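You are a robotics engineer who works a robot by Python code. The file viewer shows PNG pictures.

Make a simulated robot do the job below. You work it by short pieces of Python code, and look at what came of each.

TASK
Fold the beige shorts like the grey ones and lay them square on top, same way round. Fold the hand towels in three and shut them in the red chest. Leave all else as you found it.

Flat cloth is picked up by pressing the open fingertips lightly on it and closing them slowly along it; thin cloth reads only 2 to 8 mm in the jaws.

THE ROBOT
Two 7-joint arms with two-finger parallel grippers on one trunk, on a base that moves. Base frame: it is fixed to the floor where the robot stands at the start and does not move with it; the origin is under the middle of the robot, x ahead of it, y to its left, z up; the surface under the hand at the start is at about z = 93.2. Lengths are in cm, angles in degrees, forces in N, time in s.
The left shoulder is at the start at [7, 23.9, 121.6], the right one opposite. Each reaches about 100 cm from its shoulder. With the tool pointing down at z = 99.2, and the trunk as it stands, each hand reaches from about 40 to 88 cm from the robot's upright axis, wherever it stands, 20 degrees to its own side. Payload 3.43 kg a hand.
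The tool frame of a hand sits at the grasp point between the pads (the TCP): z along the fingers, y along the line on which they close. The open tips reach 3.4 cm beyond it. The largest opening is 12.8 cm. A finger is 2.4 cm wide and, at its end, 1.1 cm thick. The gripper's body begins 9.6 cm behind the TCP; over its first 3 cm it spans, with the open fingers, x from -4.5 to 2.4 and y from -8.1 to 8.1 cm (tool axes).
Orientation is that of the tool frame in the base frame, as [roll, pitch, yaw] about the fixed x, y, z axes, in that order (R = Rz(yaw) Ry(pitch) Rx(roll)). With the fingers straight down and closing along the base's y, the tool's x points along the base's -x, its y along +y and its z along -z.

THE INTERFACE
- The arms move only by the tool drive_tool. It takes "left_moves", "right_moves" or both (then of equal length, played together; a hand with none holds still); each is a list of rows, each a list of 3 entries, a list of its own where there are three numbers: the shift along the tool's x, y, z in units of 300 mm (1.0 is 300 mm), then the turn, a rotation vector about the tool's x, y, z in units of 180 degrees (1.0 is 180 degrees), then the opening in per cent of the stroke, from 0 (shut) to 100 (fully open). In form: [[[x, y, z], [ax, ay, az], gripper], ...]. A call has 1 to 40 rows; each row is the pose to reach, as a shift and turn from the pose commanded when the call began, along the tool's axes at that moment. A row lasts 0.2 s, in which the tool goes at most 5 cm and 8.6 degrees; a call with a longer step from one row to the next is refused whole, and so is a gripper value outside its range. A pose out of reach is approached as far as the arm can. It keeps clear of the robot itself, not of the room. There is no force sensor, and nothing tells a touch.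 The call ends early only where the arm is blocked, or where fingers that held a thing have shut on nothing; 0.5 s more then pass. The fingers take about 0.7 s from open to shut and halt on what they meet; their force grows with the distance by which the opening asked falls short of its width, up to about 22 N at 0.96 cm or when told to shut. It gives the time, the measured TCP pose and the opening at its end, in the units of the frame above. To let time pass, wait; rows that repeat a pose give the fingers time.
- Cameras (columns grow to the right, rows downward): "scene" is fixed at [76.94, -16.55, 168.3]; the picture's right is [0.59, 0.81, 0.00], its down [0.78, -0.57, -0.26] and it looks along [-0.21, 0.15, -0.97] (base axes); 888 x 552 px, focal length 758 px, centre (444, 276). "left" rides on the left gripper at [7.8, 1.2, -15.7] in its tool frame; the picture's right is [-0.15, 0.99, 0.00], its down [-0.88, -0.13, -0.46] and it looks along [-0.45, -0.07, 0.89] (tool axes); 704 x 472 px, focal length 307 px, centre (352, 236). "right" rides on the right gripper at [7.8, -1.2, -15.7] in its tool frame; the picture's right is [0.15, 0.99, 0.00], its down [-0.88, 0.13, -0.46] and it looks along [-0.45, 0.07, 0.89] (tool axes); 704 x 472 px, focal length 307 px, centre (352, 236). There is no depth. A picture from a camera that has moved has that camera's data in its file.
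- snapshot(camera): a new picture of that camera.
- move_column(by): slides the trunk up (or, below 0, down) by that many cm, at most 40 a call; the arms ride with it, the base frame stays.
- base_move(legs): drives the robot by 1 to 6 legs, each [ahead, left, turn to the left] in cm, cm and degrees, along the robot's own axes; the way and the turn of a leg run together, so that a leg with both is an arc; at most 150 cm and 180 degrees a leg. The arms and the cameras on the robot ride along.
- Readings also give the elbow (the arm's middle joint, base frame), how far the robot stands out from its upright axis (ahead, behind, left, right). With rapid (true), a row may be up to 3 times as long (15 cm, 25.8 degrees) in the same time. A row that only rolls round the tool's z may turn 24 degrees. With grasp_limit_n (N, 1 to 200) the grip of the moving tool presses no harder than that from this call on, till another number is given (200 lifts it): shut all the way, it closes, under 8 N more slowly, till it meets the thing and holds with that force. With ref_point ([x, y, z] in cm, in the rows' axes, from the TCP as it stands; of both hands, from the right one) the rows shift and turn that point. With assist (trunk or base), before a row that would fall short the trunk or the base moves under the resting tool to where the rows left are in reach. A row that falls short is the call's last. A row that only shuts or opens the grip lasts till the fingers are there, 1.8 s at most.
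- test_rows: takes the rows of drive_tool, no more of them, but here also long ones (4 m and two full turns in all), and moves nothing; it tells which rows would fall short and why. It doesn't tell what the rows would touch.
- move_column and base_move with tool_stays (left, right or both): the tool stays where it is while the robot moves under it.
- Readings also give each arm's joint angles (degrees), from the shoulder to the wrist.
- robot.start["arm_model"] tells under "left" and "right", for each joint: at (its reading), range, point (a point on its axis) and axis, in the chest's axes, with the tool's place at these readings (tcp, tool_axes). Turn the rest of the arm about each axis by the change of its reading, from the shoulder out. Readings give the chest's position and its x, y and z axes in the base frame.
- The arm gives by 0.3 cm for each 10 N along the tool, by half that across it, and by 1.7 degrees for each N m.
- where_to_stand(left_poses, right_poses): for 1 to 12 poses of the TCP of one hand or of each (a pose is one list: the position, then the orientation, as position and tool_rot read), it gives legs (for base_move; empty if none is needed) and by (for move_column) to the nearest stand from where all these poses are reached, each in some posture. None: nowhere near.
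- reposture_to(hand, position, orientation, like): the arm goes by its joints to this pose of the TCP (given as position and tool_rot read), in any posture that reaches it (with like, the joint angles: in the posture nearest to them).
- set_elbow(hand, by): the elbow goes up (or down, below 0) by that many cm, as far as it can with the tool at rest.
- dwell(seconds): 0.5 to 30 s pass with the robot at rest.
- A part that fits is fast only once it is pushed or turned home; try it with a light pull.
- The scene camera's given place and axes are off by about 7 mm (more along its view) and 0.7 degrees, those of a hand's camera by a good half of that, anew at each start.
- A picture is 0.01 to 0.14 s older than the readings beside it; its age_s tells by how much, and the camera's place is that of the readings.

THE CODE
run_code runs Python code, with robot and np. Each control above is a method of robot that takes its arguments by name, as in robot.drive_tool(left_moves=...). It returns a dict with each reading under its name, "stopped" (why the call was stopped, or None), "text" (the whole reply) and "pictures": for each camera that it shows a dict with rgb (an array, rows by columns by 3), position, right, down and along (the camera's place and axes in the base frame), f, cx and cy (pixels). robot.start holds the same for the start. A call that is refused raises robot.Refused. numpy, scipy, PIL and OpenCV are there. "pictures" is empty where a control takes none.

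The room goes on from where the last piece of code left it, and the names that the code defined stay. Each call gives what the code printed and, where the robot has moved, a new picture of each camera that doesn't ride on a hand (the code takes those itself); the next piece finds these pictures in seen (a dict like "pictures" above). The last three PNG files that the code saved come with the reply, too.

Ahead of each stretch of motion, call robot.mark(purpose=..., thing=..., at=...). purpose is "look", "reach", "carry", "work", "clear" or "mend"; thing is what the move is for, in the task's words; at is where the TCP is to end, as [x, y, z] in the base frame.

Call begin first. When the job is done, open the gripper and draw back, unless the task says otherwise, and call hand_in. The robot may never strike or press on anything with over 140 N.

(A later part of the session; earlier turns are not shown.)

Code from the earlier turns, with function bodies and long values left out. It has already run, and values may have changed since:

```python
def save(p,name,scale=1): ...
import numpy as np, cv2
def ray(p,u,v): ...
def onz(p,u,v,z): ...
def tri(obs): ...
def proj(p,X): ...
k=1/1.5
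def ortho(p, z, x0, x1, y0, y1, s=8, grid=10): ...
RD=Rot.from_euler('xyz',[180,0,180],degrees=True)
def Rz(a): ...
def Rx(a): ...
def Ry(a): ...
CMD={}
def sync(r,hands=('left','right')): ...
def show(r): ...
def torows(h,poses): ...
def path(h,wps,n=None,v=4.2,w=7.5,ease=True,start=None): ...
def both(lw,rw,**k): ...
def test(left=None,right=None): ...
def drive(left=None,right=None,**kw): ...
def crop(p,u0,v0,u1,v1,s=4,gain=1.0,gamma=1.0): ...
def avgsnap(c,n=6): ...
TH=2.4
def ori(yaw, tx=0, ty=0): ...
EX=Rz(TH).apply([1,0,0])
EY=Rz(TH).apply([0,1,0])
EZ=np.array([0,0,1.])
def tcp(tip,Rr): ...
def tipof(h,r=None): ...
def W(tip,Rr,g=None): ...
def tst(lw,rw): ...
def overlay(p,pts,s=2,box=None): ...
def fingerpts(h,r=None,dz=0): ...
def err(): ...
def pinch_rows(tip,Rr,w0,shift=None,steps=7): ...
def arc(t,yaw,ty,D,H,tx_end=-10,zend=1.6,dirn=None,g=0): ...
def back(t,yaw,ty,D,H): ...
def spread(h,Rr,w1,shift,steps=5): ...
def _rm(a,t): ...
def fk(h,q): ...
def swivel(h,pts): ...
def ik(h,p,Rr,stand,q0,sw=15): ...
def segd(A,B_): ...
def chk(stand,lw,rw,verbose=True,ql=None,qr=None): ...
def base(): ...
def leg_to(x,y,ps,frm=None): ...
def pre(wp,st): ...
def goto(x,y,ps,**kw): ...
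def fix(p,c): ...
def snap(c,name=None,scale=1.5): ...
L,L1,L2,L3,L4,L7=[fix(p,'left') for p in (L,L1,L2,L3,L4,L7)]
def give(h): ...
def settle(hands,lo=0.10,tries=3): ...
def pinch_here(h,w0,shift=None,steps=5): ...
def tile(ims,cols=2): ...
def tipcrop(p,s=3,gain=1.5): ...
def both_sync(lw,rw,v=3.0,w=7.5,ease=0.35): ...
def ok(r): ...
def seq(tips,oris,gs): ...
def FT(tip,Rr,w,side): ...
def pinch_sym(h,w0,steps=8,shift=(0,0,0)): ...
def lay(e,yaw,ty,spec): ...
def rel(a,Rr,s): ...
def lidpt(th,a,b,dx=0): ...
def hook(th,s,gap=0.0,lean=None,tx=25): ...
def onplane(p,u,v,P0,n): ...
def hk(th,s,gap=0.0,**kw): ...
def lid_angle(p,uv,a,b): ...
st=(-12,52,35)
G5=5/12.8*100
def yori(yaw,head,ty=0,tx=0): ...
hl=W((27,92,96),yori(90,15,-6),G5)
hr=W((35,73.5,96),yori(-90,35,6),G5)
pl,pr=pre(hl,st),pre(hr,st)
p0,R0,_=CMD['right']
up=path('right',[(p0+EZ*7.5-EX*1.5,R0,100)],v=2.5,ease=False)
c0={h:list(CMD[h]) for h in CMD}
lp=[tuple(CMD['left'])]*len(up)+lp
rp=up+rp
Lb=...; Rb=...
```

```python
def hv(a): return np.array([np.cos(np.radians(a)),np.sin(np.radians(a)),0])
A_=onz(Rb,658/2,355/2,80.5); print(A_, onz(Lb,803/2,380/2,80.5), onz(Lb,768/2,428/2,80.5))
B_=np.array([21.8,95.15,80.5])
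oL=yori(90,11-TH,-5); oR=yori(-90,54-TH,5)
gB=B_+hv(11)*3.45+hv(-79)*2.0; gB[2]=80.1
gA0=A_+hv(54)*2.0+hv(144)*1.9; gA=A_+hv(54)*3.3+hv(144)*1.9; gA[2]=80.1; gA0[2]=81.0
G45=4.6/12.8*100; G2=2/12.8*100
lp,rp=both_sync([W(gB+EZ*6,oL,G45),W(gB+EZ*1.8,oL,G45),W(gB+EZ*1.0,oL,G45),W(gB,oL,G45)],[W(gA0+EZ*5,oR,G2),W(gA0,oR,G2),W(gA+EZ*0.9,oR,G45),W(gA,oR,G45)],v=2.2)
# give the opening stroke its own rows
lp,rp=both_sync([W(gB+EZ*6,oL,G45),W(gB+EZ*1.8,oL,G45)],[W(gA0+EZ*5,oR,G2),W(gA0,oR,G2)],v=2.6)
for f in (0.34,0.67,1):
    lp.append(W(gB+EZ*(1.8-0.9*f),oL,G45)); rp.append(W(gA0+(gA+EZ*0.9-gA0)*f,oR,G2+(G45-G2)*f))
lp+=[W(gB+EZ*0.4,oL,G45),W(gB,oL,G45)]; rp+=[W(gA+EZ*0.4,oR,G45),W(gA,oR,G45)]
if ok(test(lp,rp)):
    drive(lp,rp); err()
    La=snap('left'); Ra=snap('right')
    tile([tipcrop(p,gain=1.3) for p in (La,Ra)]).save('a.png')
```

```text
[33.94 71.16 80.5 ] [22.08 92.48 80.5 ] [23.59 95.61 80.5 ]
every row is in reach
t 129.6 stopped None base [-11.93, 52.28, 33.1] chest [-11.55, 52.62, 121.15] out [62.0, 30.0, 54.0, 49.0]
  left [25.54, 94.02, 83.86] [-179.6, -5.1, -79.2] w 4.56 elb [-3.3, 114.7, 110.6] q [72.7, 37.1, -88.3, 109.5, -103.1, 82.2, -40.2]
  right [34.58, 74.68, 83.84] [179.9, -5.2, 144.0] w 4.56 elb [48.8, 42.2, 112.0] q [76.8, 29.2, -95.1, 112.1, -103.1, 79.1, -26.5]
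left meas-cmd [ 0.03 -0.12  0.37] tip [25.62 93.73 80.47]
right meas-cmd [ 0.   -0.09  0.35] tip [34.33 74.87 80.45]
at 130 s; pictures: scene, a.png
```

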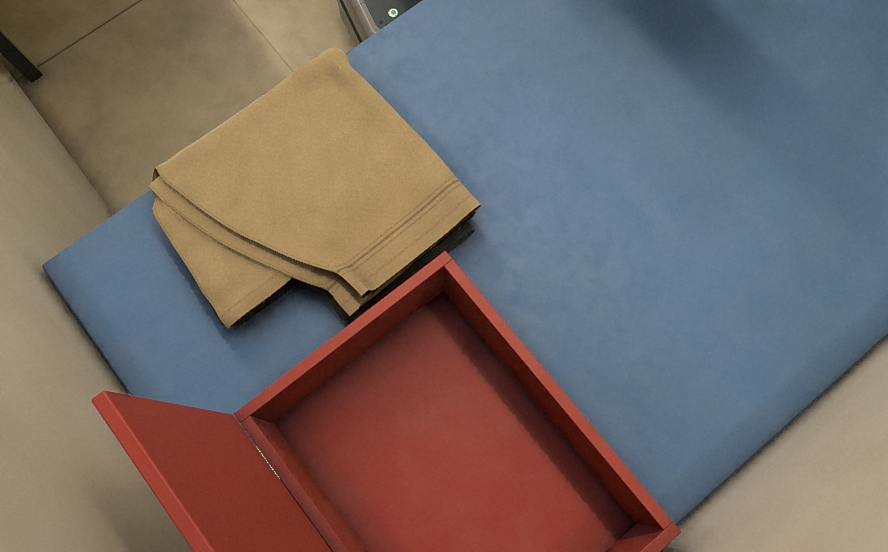

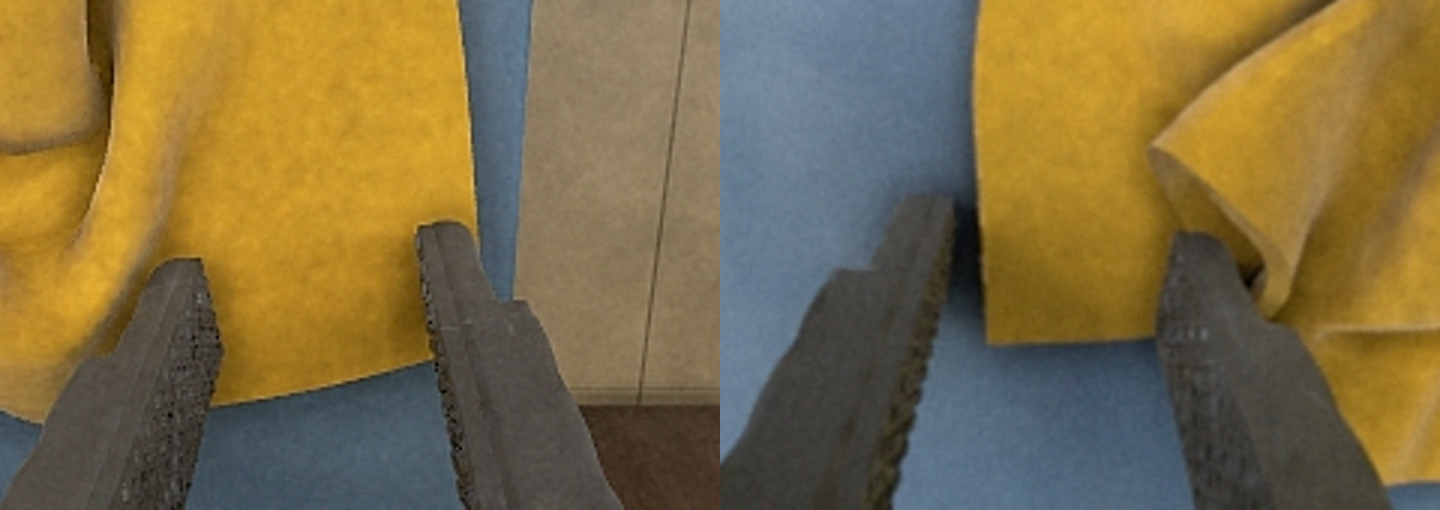

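```python
robot.mark(purpose='work',thing='yellow hand towel: pinch both corners',at=CMD['right'][0].tolist())
def pinch2(h,w0,shift,steps=7):
    p,Rr,g=CMD[h]; shift=np.array(shift,float)
    ws=np.r_[np.linspace(w0,0,steps+1)[1:],0]; fr=np.r_[np.linspace(0,1,steps)[1:],1,1]
    return [(p+shift*f,Rr,w/12.8*100) for w,f in zip(ws,fr)]
drive(pinch2('left',4.6,hv(11)*1.7+EZ*0.06),pinch2('right',4.6,hv(54)*1.7+EZ*0.06)); err()
La=snap('left'); Ra=snap('right')
tile([tipcrop(p,gain=1.3) for p in (La,Ra)]).save('a.png')
```

```text
t 136.1 stopped None base [-11.93, 52.28, 33.1] chest [-11.58, 52.63, 121.12] out [63.0, 30.0, 53.0, 48.0]
  left [27.17, 94.36, 83.85] [-179.9, -4.7, -79.1] w 0.74 elb [-1.9, 114.1, 110.6] q [73.2, 35.1, -88.2, 106.2, -102.5, 82.7, -41.6]
  right [35.48, 76.01, 83.85] [179.9, -5.1, 144.0] w 0.86 elb [48.6, 43.2, 112.1] q [77.0, 27.9, -94.7, 109.0, -102.2, 79.1, -28.5]
left meas-cmd [-0.01 -0.1   0.3 ] tip [27.23 94.09 80.46]
right meas-cmd [-0.1  -0.14  0.3 ] tip [35.24 76.19 80.46]
at 136 s; pictures: scene, a.png
```

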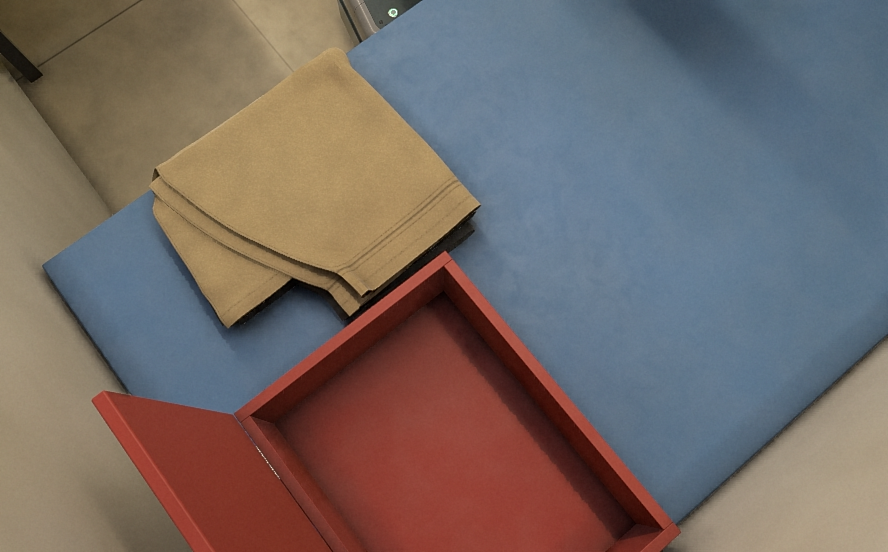

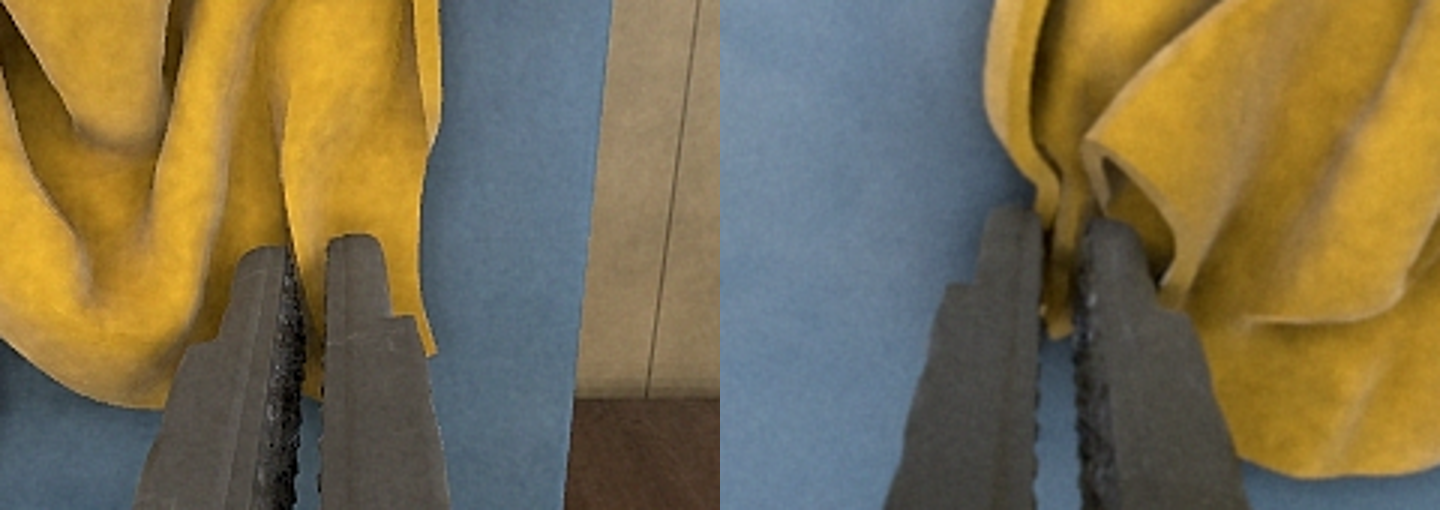

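```python
def pair(c,head,sep,tx=0,ty=4,g=0):
    n=hv(head+90)
    return W(np.array(c)+n*sep/2,yori(90,head-TH,-ty,tx),g),W(np.array(c)-n*sep/2,yori(-90,head-TH,ty,tx),g)
def pairs(specs,**kw):
    ps=[pair(*s) for s in specs]; return both_sync([p[0] for p in ps],[p[1] for p in ps],**kw)
pl=CMD['left'];pr=CMD['right']
lw=[(pl[0]+EZ*4,pl[1],0)]; rw=[(pr[0]+EZ*4,pr[1],0)]
for s in [((33,84,97),27,22.5,0),((35,83,115),31,23.6,10),((36,83,134),33,23.8,28)]:
    a_,b_=pair(*s); lw.append(a_); rw.append(b_)
lp,rp=both_sync(lw,rw,v=3.6); print(len(lp))
chk((*base(),121.2),lw,rw)
if ok(test(lp,rp)):
    robot.mark(purpose='work',thing='yellow hand towel: lift it so it falls open',at=rw[-1][0].tolist())
    drive(lp,rp)
    La=snap('left','left.png'); Ra=snap('right','right.png')
```

```text
17
L e0.0 q[  90   35 -106  106  -91   70  -41] elb[ -0. 114. 120.] R e0.0 q[  91   25 -107  108  -92   69  -28] elb[ 49.  45. 121.] gap 20
L e0.0 q[ 105   34 -106  108  -79   75  -25] elb[ -1. 114. 130.] R e0.0 q[ 105   30 -105  112  -80   74   -5] elb[ 48.  40. 130.] gap 23
L e0.0 q[ 122   34 -101  108  -71   82  -20] elb[ -4. 111. 141.] R e0.0 q[ 122   33 -100  110  -71   82  -13] elb[ 45.  36. 141.] gap 24
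L e0.0 q[137  32 -95 102 -72  89 -18] elb[ -9. 107. 149.] R e0.0 q[137  33 -95 103 -71  89 -18] elb[ 39.  33. 149.] gap 24
every row is in reach
t 140.7 stopped None base [-11.93, 52.28, 33.1] chest [-11.47, 52.66, 121.11] out [58.0, 30.0, 50.0, 52.0]
  left [28.1, 92.13, 136.95] [-152.0, -3.8, -57.1] w 0.47 elb [-4.9, 108.8, 145.2] q [127.8, 30.9, -79.6, 103.2, -77.2, 99.3, -14.2]
  right [41.34, 71.88, 136.94] [151.8, -4.1, 122.9] w 0.82 elb [43.2, 35.2, 144.5] q [127.5, 33.3, -78.9, 104.4, -77.5, 100.3, -14.1]
at 141 s; pictures: scene, left.png, right.png
```

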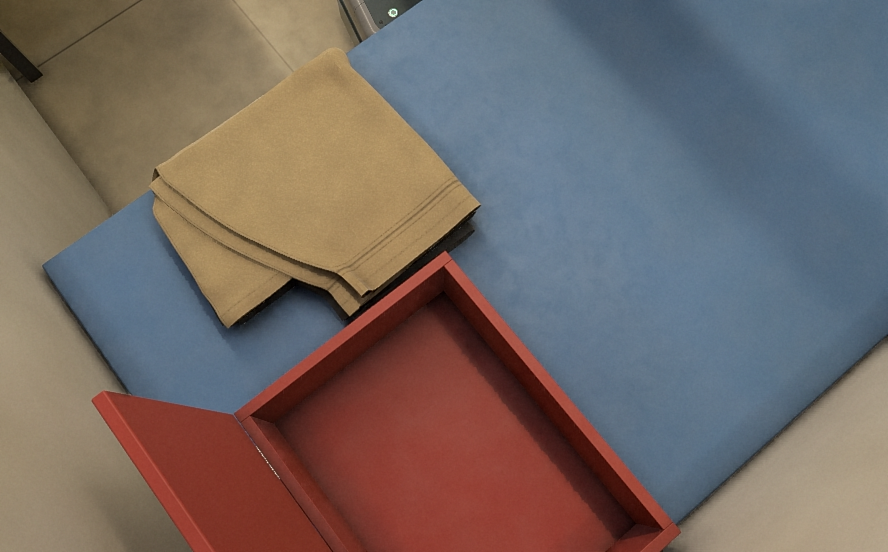

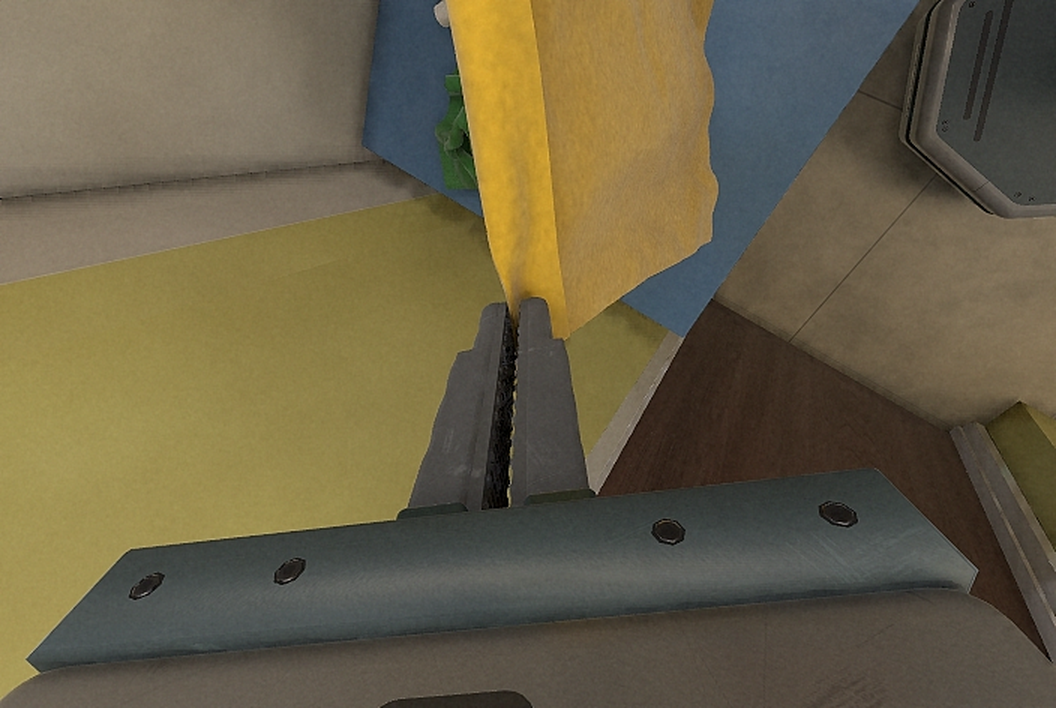

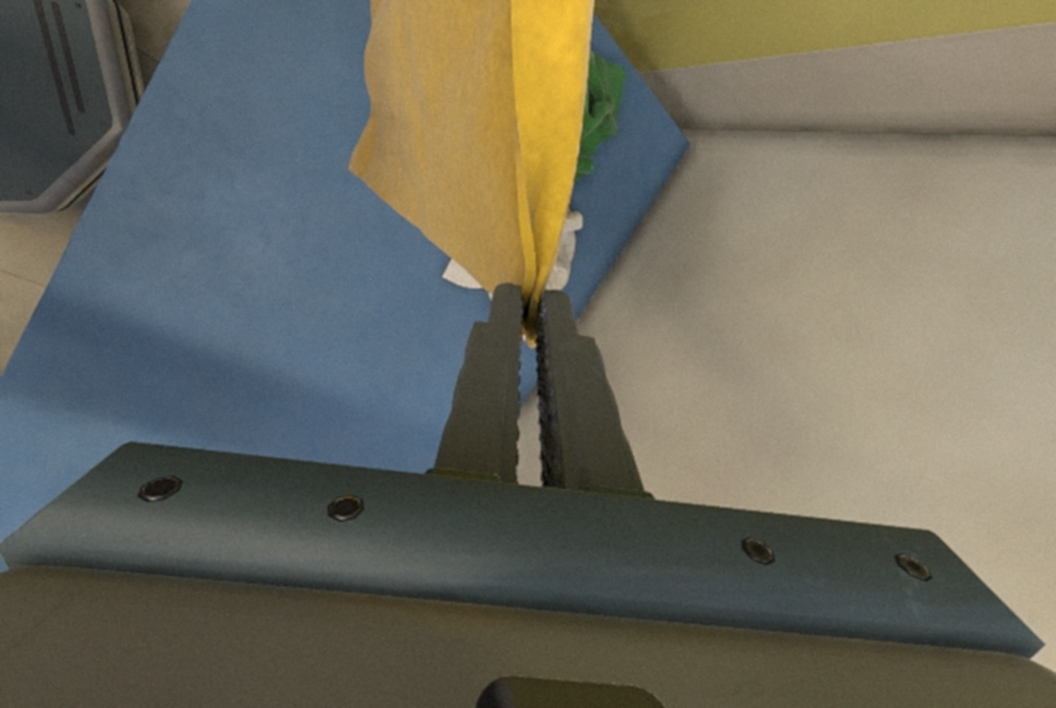

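```python
cen=(tipof('left')+tipof('right'))/2; print(cen)
for p_,uv,s in ((La,(712,240),1),(Ra,(349,168),-1)):
    X=onplane(p_,uv[0]*k,uv[1]*k,cen,hv(33)); print('plane',X,'lat',(X-cen)@hv(123),'drop',cen[2]-X[2])
    X=onplane(p_,uv[0]*k,uv[1]*k,cen+s*13.7*hv(123),hv(123)); print('side',X,'fwd',(X-cen)@hv(33),'drop',cen[2]-X[2])
for p_,uv in ((La,(708,20)),(La,(712,130)),(Ra,(368,20)),(Ra,(368,100))):
    X=onz(p_,uv[0]*k,uv[1]*k,cen[2]-42); print('fwd',(X-cen)@hv(33),'lat',(X-cen)@hv(123))
```

```text
[ 36.06  82.88 133.95]
plane [25.4  99.3  78.39] lat 19.57592043329563 drop 55.55876534778318
side [ 25.16  92.14 107.14] fwd -4.098692658967916 drop 26.81719386881167
plane [41.22 74.93 88.03] lat -9.477337349162822 drop 45.92728212187393
side [52.17 77.01 23.42] fwd 10.309820476064532 drop 110.53669254075297
fwd -0.6998895203763903 lat -5.168218839728708
fwd -1.4722410693689547 lat 4.9558302093880915
fwd 1.8079487143052417 lat 5.239530751952185
fwd 1.6229296072824526 lat -2.0906584247572657
at 141 s; pictures: none, as the robot has not moved
```

```python
robot.mark(purpose='carry',thing='yellow hand towel to the free part of the table',at=[51,18,137])
r=goto(-7,28,2.4)
robot.dwell(seconds=0.8)
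La=snap('left','left.png'); Ra=snap('right','right.png'); Sa=snap('scene')
```

```text
t 143.9 stopped None base [-6.7, 28.44, 2.6] chest [-6.34, 28.49, 121.11] out [58.0, 30.0, 51.0, 52.0]
  left [47.86, 42.1, 136.96] [-151.9, -3.9, -87.9] w 0.47 elb [28.1, 73.3, 145.2] q [127.8, 30.9, -79.6, 103.3, -77.3, 99.3, -14.1]
  right [48.84, 17.88, 136.97] [152.0, -4.1, 92.1] w 0.82 elb [31.7, -14.6, 144.5] q [127.4, 33.2, -78.9, 104.2, -77.3, 100.4, -14.2]
at 146 s; pictures: scene, left.png, right.png
```

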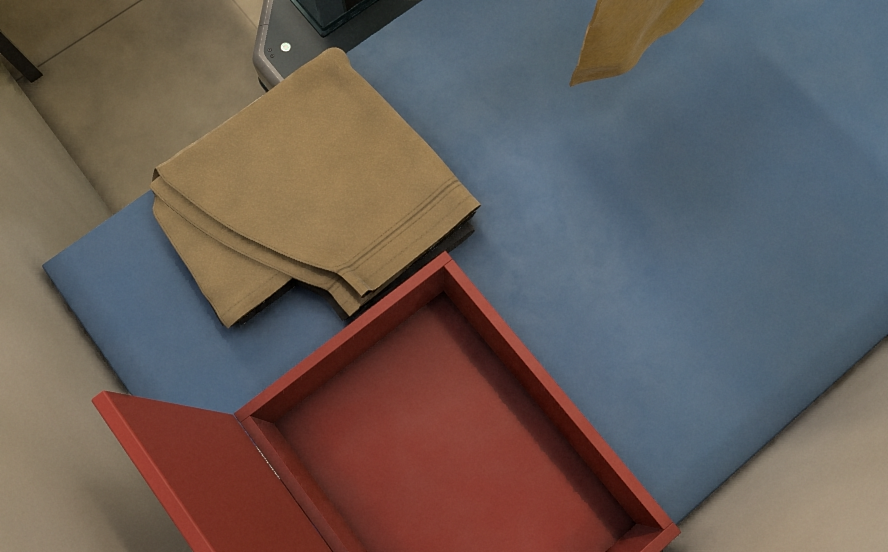

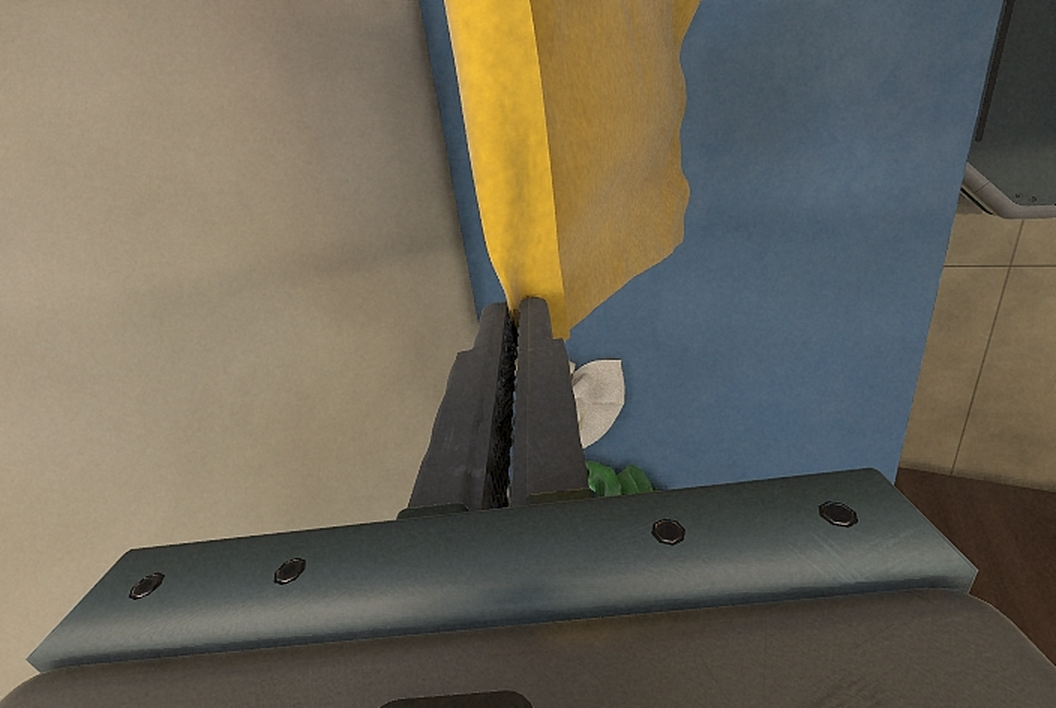

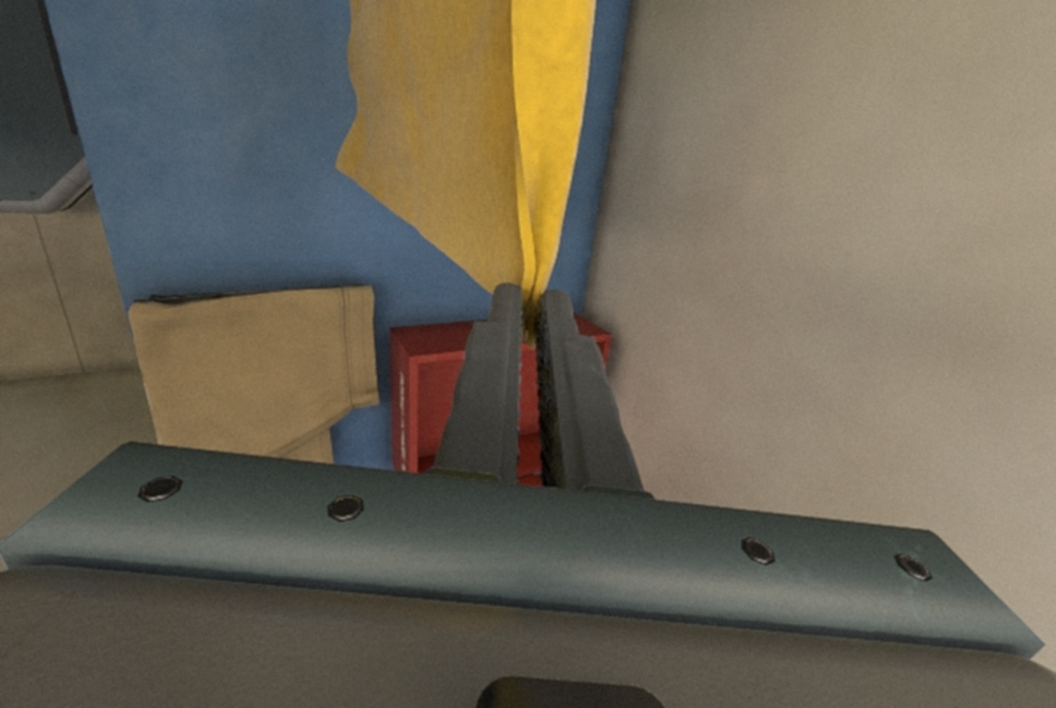

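```python
X,e=tri([(Sa,570.5,85),(Ra,335*k,166*k)]); print(X,e,tipof('right'),tipof('left'),'drop',tipof('right')[2]-X[2])
print('left corner at same z',onz(La,683*k,241*k,X[2]),onz(La,683*k,241*k,X[2]+2.5))
tile([crop(Ra,300,130,410,260,6,1.2),crop(La,290,130,400,260,6,1.2)]).save('a.png')
```

```text
[49.08 21.06 88.73] [0.81, 0.81] [ 50.43  18.15 133.98] [ 49.47  41.95 133.97] drop 45.24469865612723
left corner at same z [51.36 47.63 88.73] [50.87 47.1  91.23]
at 146 s; pictures: a.png
```

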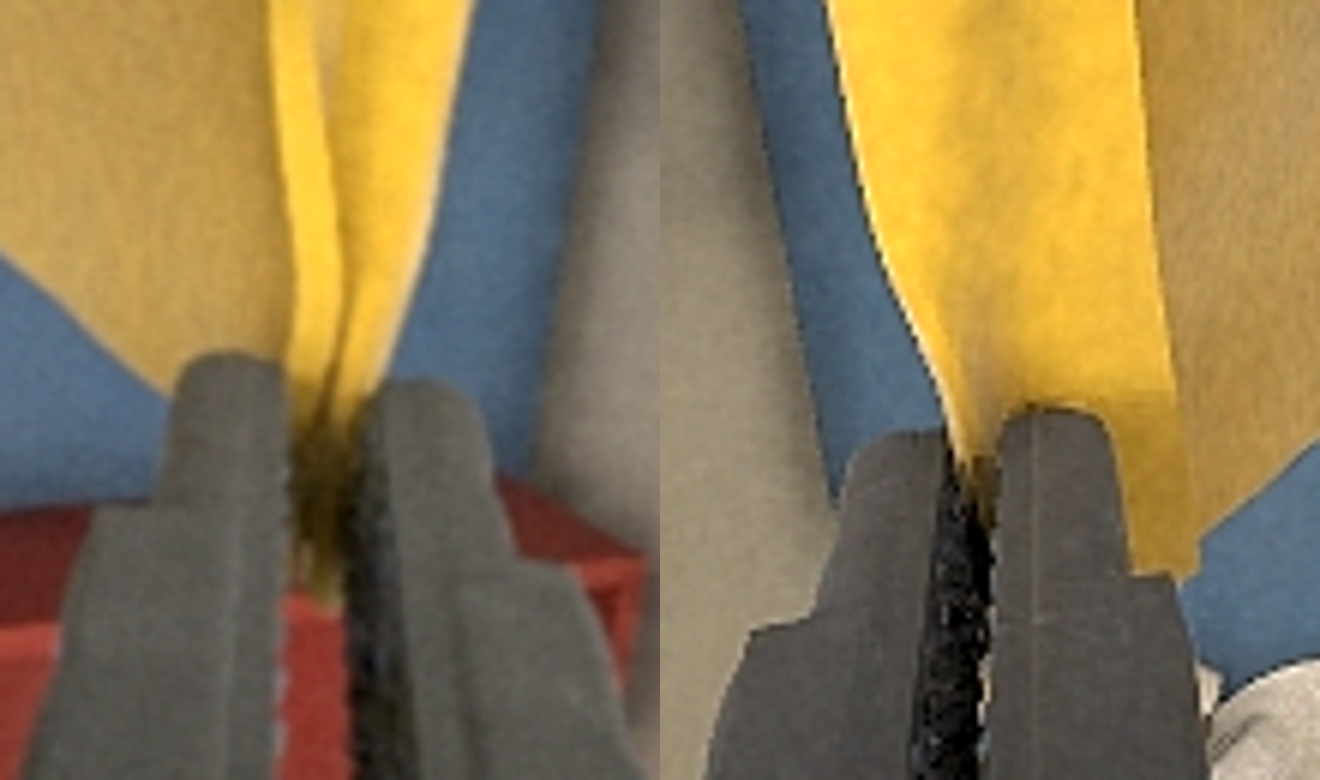

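```python
ZTAB=80.2
def RM(s,t,z): return EX*s+EY*t+EZ*z          # room axes
def rm(X): X=np.array(X); return np.array([X@EX,X@EY,X[2]])
def duo(s,t,h,sep,tx=0,ds=0,dh=0,ty=4,g=0):
    """both tips at room (s, t±sep/2), h over the table; ds, dh: extra for the left hand"""
    return W(RM(s+ds,t+sep/2,ZTAB+h+dh),ori(90,tx,-ty),g),W(RM(s,t-sep/2,ZTAB+h),ori(-90,tx,ty),g)
def duos(L_,**kw): return both_sync([a for a,b in L_],[b for a,b in L_],**kw)
print(rm(tipof('left')),rm(tipof('right')))
T0=24.5; SEP=23.8; Hh=45.2; S0=38.0
p1=[duo(33.5,T0,Hh+3,SEP,26,dh=-2)]
p2=[duo(33.8,T0,Hh+0.3,SEP,25,dh=-2),duo(37,T0,Hh-1.2,SEP,24,dh=-2),duo(S0+4.5,T0,Hh-3.0,SEP,22,dh=-2),duo(S0+18,T0,Hh-16.4,SEP,14,dh=-2),duo(S0+33.2,T0,Hh-31.6,SEP,6,dh=-2)]
lp,rp=duos(p1,v=2.4,ease=0.9)
c0={h:list(CMD[h]) for h in CMD}; CMD['left'],CMD['right']=list(lp[-1]),list(rp[-1])
lp2,rp2=duos(p2,v=2.8); CMD.update(c0); print(len(lp),len(lp2))
chk((*base(),121.2),[a for a,b in p1+p2],[b for a,b in p1+p2])
if ok(test(lp+lp2,rp+rp2)):
    robot.mark(purpose='work',thing='yellow hand towel: lay it out flat',at=rp2[-1][0].tolist())
    drive(lp+lp2,rp+rp2)
    La=snap('left','left.png'); Ra=snap('right','right.png'); Sa=snap('scene')
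```

```text
[ 51.18  39.85 133.97] [ 51.14  16.03 133.98]
9 21
L e0.0 q[133  30 -76 131 -65  93  16] elb[ 26.  72. 148.] R e0.0 q[145  44 -88 132 -59  89   1] elb[ 21. -22. 149.] gap 24
L e0.0 q[131  30 -78 133 -67  91  18] elb[ 27.  72. 147.] R e0.0 q[145  44 -92 135 -61  85   2] elb[ 21. -22. 148.] gap 24
L e0.0 q[129  30 -83 131 -71  89  13] elb[ 27.  73. 146.] R e0.0 q[143  44 -96 133 -65  83  -1] elb[ 22. -22. 147.] gap 24
L e0.0 q[127  31 -90 125 -75  86   5] elb[ 29.  73. 145.] R e0.0 q[ 138   43 -101  126  -70   81   -7] elb[ 25. -21. 146.] gap 24
L e0.0 q[ 112   28 -102  106  -84   77  -13] elb[ 35.  71. 136.] R e0.0 q[ 118   38 -107  108  -80   75  -21] elb[ 34. -17. 137.] gap 24
L e0.0 q[  95   14 -105   63  -81   73  -43] elb[ 41.  62. 124.] R e0.0 q[  97   23 -107   67  -79   73  -47] elb[ 42.  -7. 126.] gap 24
every row is in reach
t 155.5 stopped None base [-6.7, 28.44, 2.6] chest [-6.17, 28.41, 121.06] out [82.0, 30.0, 40.0, 47.0]
  left [69.31, 39.5, 95.2] [-173.6, -4.0, -87.6] w 0.47 elb [40.7, 63.4, 121.3] q [90.6, 16.1, -95.0, 65.8, -90.0, 78.5, -40.0]
  right [70.26, 15.2, 97.15] [174.0, -3.8, 92.2] w 0.74 elb [42.0, -8.9, 121.8] q [91.3, 25.6, -92.6, 70.3, -90.0, 81.3, -44.6]
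at 156 s; pictures: scene, left.png, right.png
```

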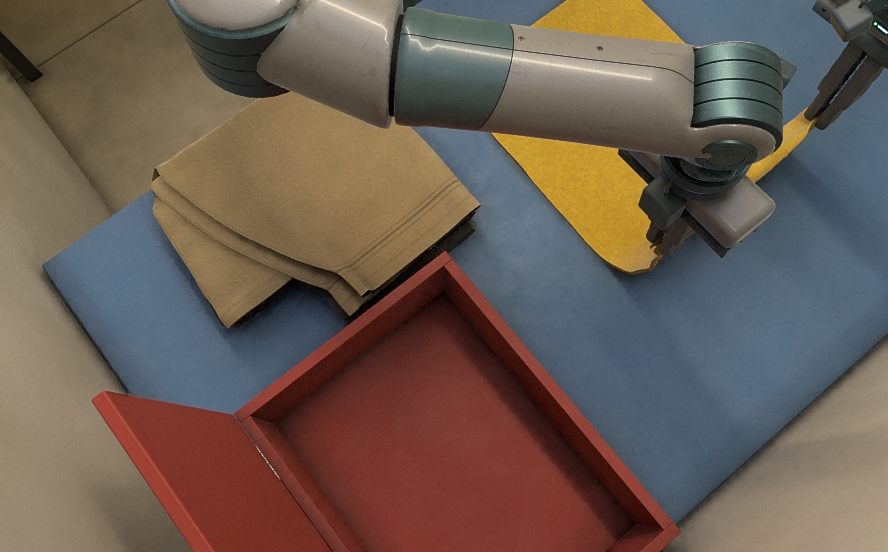

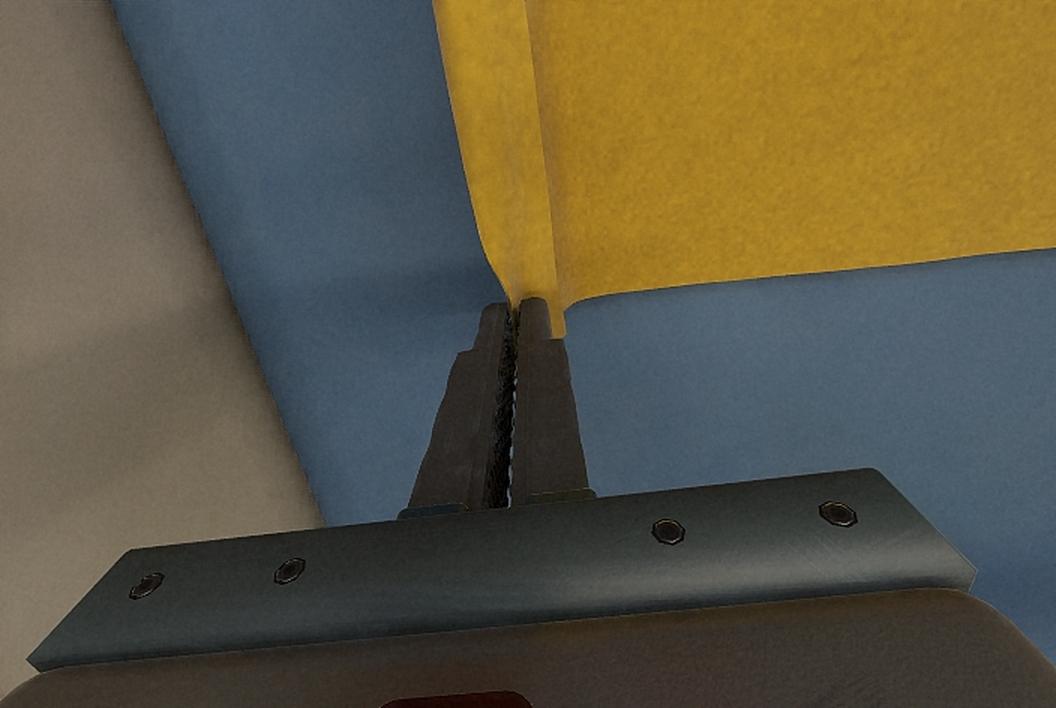

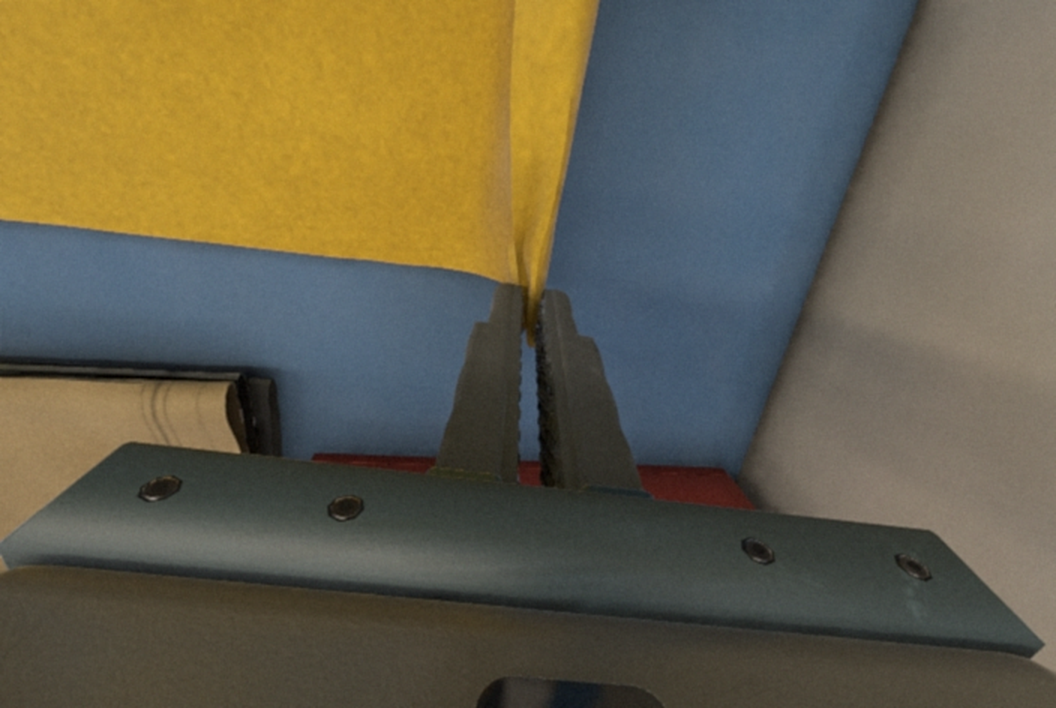

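```python
def orthoR(p,z,s0,s1,t0,t1,s=14,grid=5):
    Q=Rz(-TH); q=dict(p)
    for key in ('position','right','down','along'): q[key]=Q.apply(np.array(p[key],float))
    return ortho(q,z,s0,s1,t0,t1,s,grid)
print([rm(onz(Sa,u,v,80.6))[:2] for u,v in [(533,24),(563,1),(492,134),(600,258),(650,3),(690,43)]])
tile([orthoR(p,80.6,30,80,5,45) for p in (Sa,La,Ra)],3).save('a.png')
```

```text
[array([38.1 , 25.54]), array([37.93, 30.9 ]), array([46.93, 11.28]), array([67.63, 11.09]), array([45.35, 39.73]), array([53.03, 39.75])]
at 156 s; pictures: a.png
```

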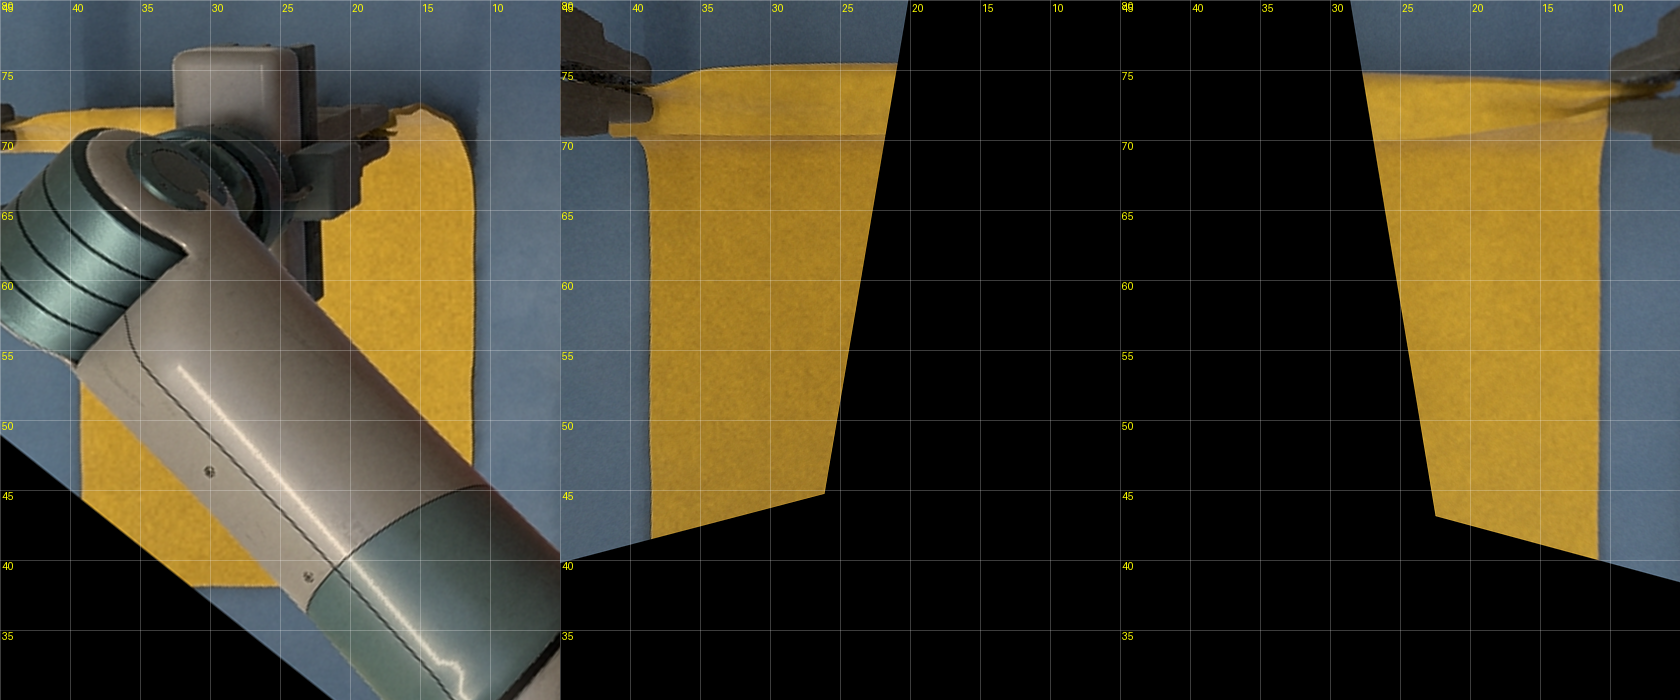

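```python
robot.mark(purpose='work',thing='yellow hand towel: fold the far third over',at=RM(59.5,T0-SEP/2,84.5).tolist())
T1=T0+0.2
lp,rp=duos([duo(68.5,T0+0.1,11.2,SEP,3,ds=0.4,dh=-1.6),duo(63.5,T1,5.8,SEP,-3,ds=1.2,dh=-0.9),duo(59.6,T1,1.1,SEP,-3,ds=1.8)],v=2.4)
def add(L_):
    for a_,b_ in L_: lp.append(a_); rp.append(b_)
gw=lambda w:w/12.8*100
add([duo(59.6-(w-0.6)/2,T1,0.85,SEP,0,ds=1.8,g=gw(w)) for w in (1.6,2.9,4.2,5.5)])
add([duo(57.15-d,T1,h,SEP,0,ds=1.8,g=gw(5.5)) for d,h in ((1.2,1.15),(2.8,1.2),(4.4,1.3),(6.2,2.6),(8.4,5))])
if ok(test(lp,rp)):
    drive(lp,rp)
    La=snap('left'); Ra=snap('right'); Sa=snap('scene')
    tile([orthoR(p,80.8,30,80,5,45) for p in (Sa,La,Ra)],3).save('a.png')
```

```text
every row is in reach
t 159.6 stopped None base [-6.7, 28.44, 2.6] chest [-6.22, 28.41, 121.07] out [63.0, 30.0, 48.0, 56.0]
  left [49.11, 38.89, 88.58] [-180.0, -3.9, -87.8] w 5.54 elb [37.4, 71.8, 118.7] q [87.3, 28.2, -100.0, 106.3, -95.0, 76.0, -11.8]
  right [48.17, 14.45, 88.58] [-179.9, -4.0, 92.4] w 5.54 elb [37.0, -18.8, 117.5] q [84.7, 40.4, -97.1, 113.7, -97.0, 78.1, -15.8]
at 160 s; pictures: scene, a.png
```

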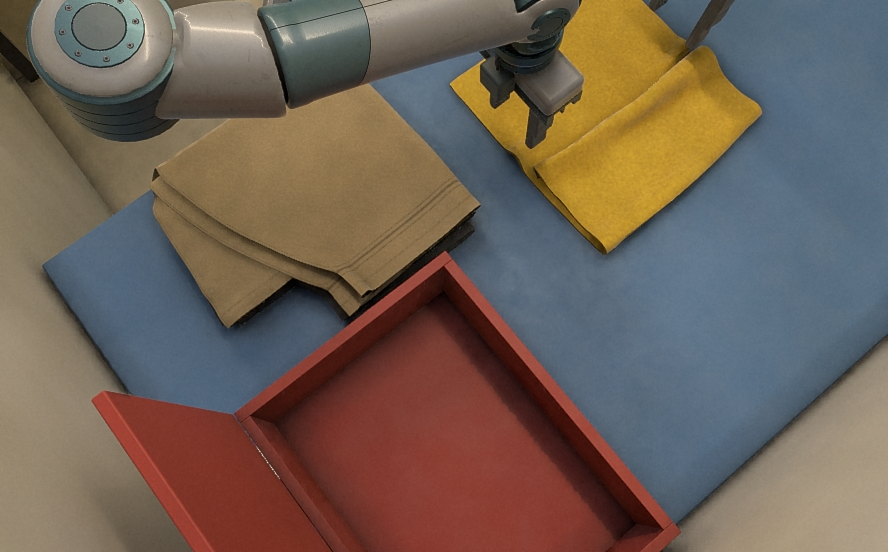

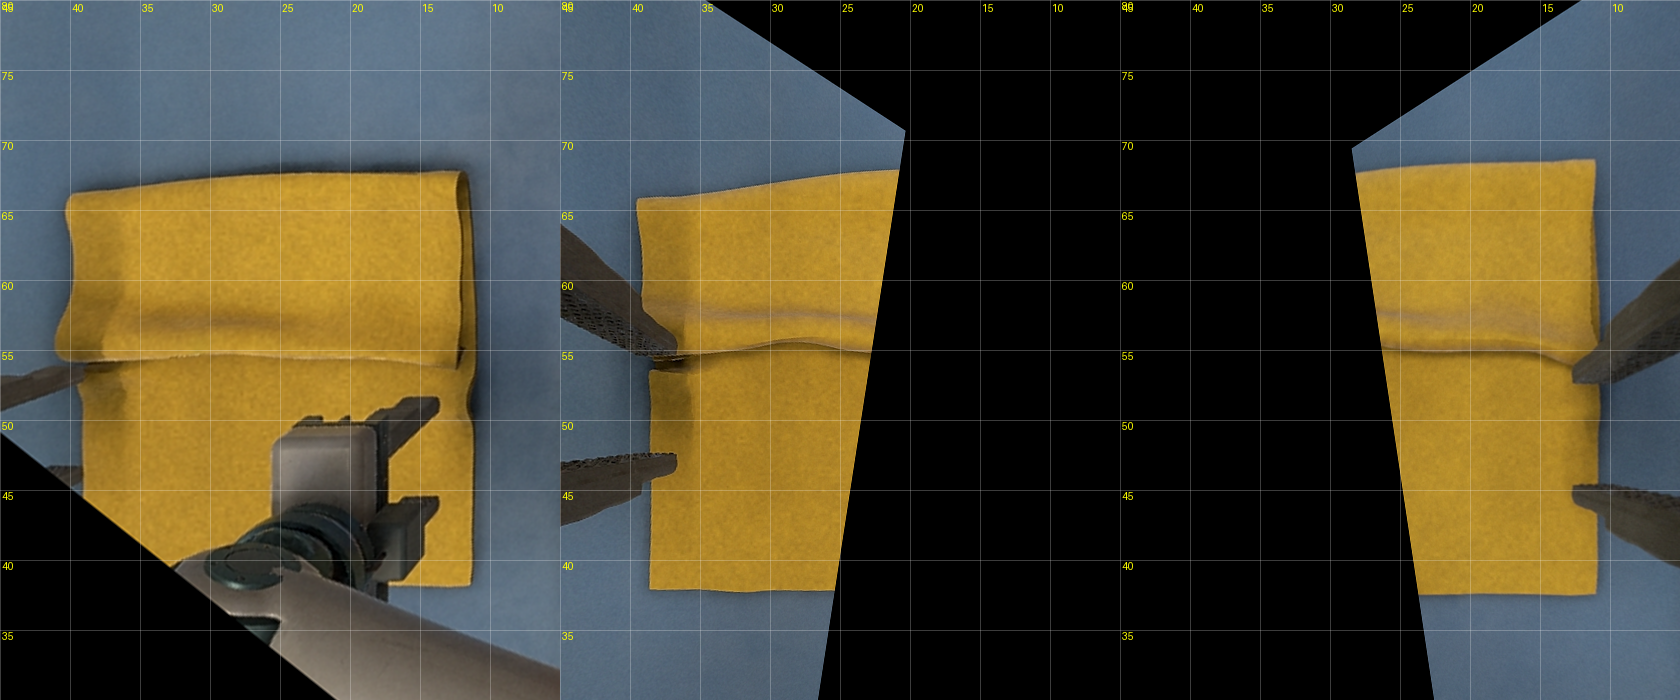

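```python
crop(Sa,500,20,780,270,4.5,1.1).save('a.png')
tile([crop(La,130,20,400,260,2.8,1.2),crop(Ra,310,20,580,260,2.8,1.2)]).save('b.png')
```

```text
at 160 s; pictures: a.png, b.png
```

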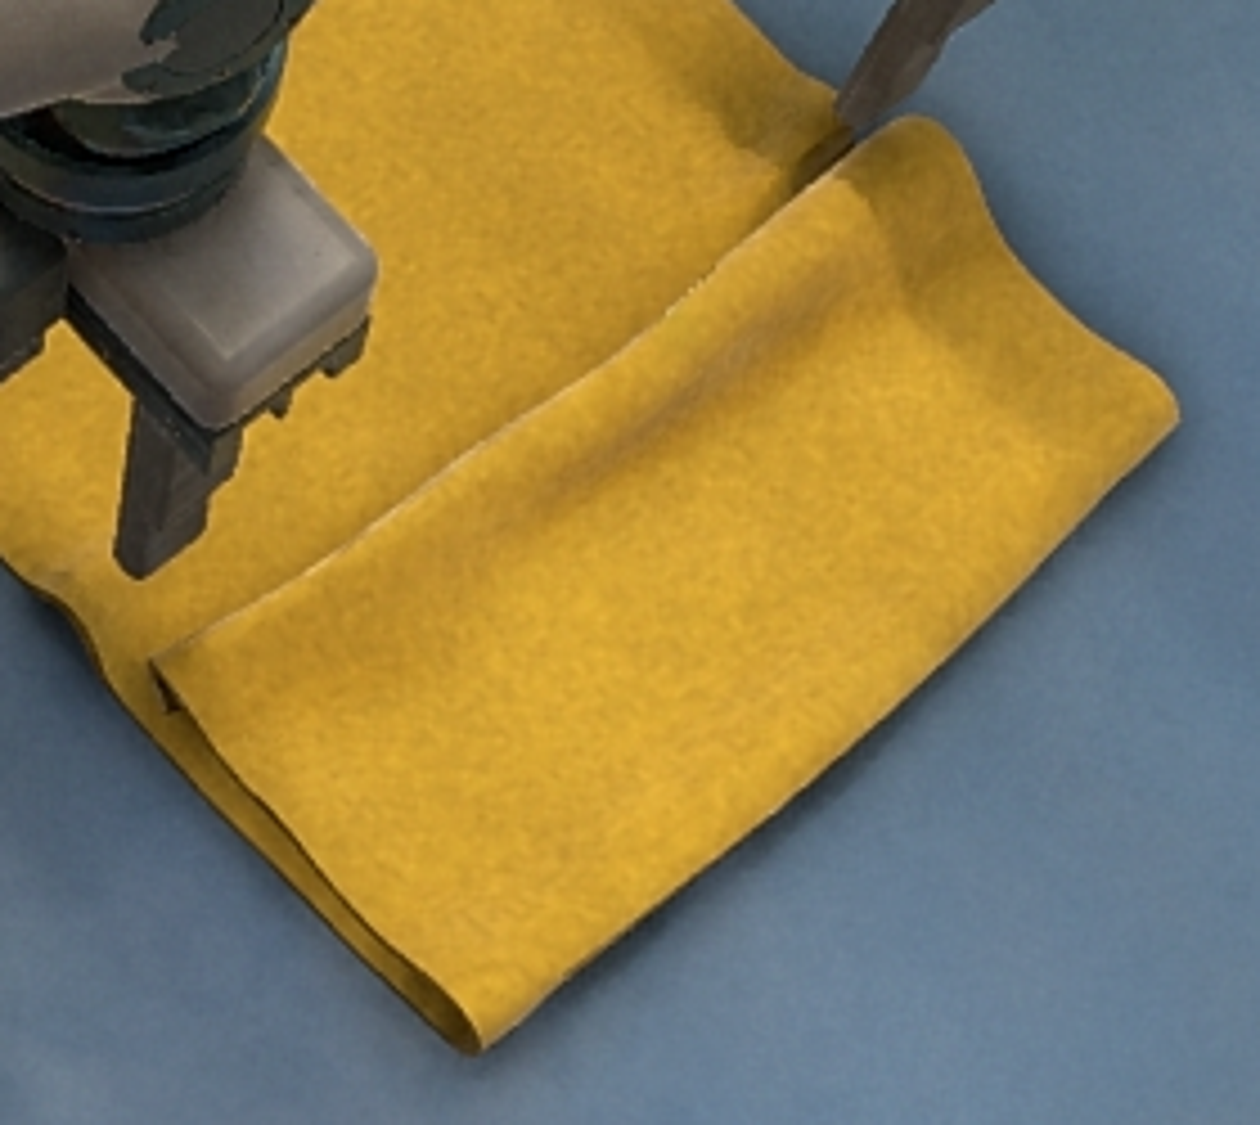

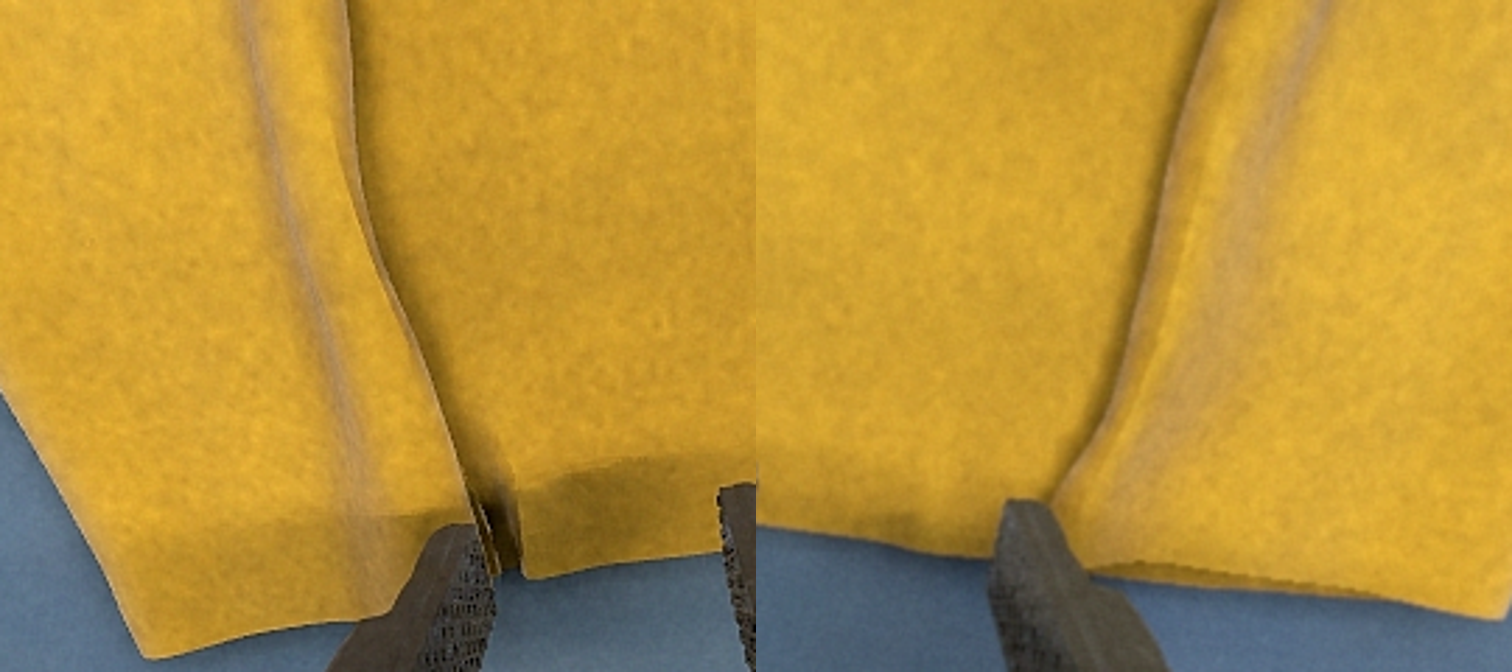

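```python
def span(h,s0,s1,t,hh,tx=1.5,ty=5):
    Rr=ori(90,tx,-ty) if h=='left' else ori(-90,tx,ty)
    return W(RM((s0+s1)/2,t,ZTAB+hh),Rr,(s1-s0)/12.8*100)
robot.mark(purpose='mend',thing='yellow hand towel: smooth the rolled edge',at=RM(56,14.3,84).tolist())
lp,rp=both_sync([span('left',53.2,59.7,35.3,4.2),span('left',53.2,59.7,35.3,0.25)],[span('right',52.5,58.7,14.3,4.2),span('right',52.5,58.7,14.3,0.25)],v=1.8)
for f in np.linspace(0,1,8)[1:]:
    lp.append(span('left',53.2,59.7+6.0*f,35.3,0.25)); rp.append(span('right',52.5,58.7+3.8*f,14.3,0.25))
lp+=[lp[-1]]; rp+=[rp[-1]]
for hh in (1.2,3.2,5.5):
    lp.append(span('left',53.2,65.7,35.3,hh)); rp.append(span('right',52.5,62.5,14.3,hh))
if ok(test(lp,rp)):
    drive(lp,rp)
    La=snap('left'); Ra=snap('right'); Sa=snap('scene')
    tile([orthoR(p,80.8,30,80,5,45) for p in (Sa,La,Ra)],3).save('a.png')
    tile([crop(La,180,20,520,300,2.2,1.2),crop(Ra,180,20,520,300,2.2,1.2)]).save('b.png')
```

```text
every row is in reach
t 163.8 stopped None base [-6.7, 28.44, 2.6] chest [-6.19, 28.41, 121.11] out [73.0, 30.0, 45.0, 53.0]
  left [57.96, 38.01, 89.05] [-178.5, -5.0, -87.7] w 12.48 elb [39.0, 68.3, 118.2] q [86.5, 23.1, -97.4, 88.8, -92.6, 75.9, -24.2]
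  right [56.78, 16.26, 89.06] [178.6, -5.2, 92.3] w 9.95 elb [39.2, -15.0, 117.5] q [84.9, 34.5, -95.1, 97.4, -94.5, 77.2, -26.3]
at 164 s; pictures: scene, a.png, b.png
```

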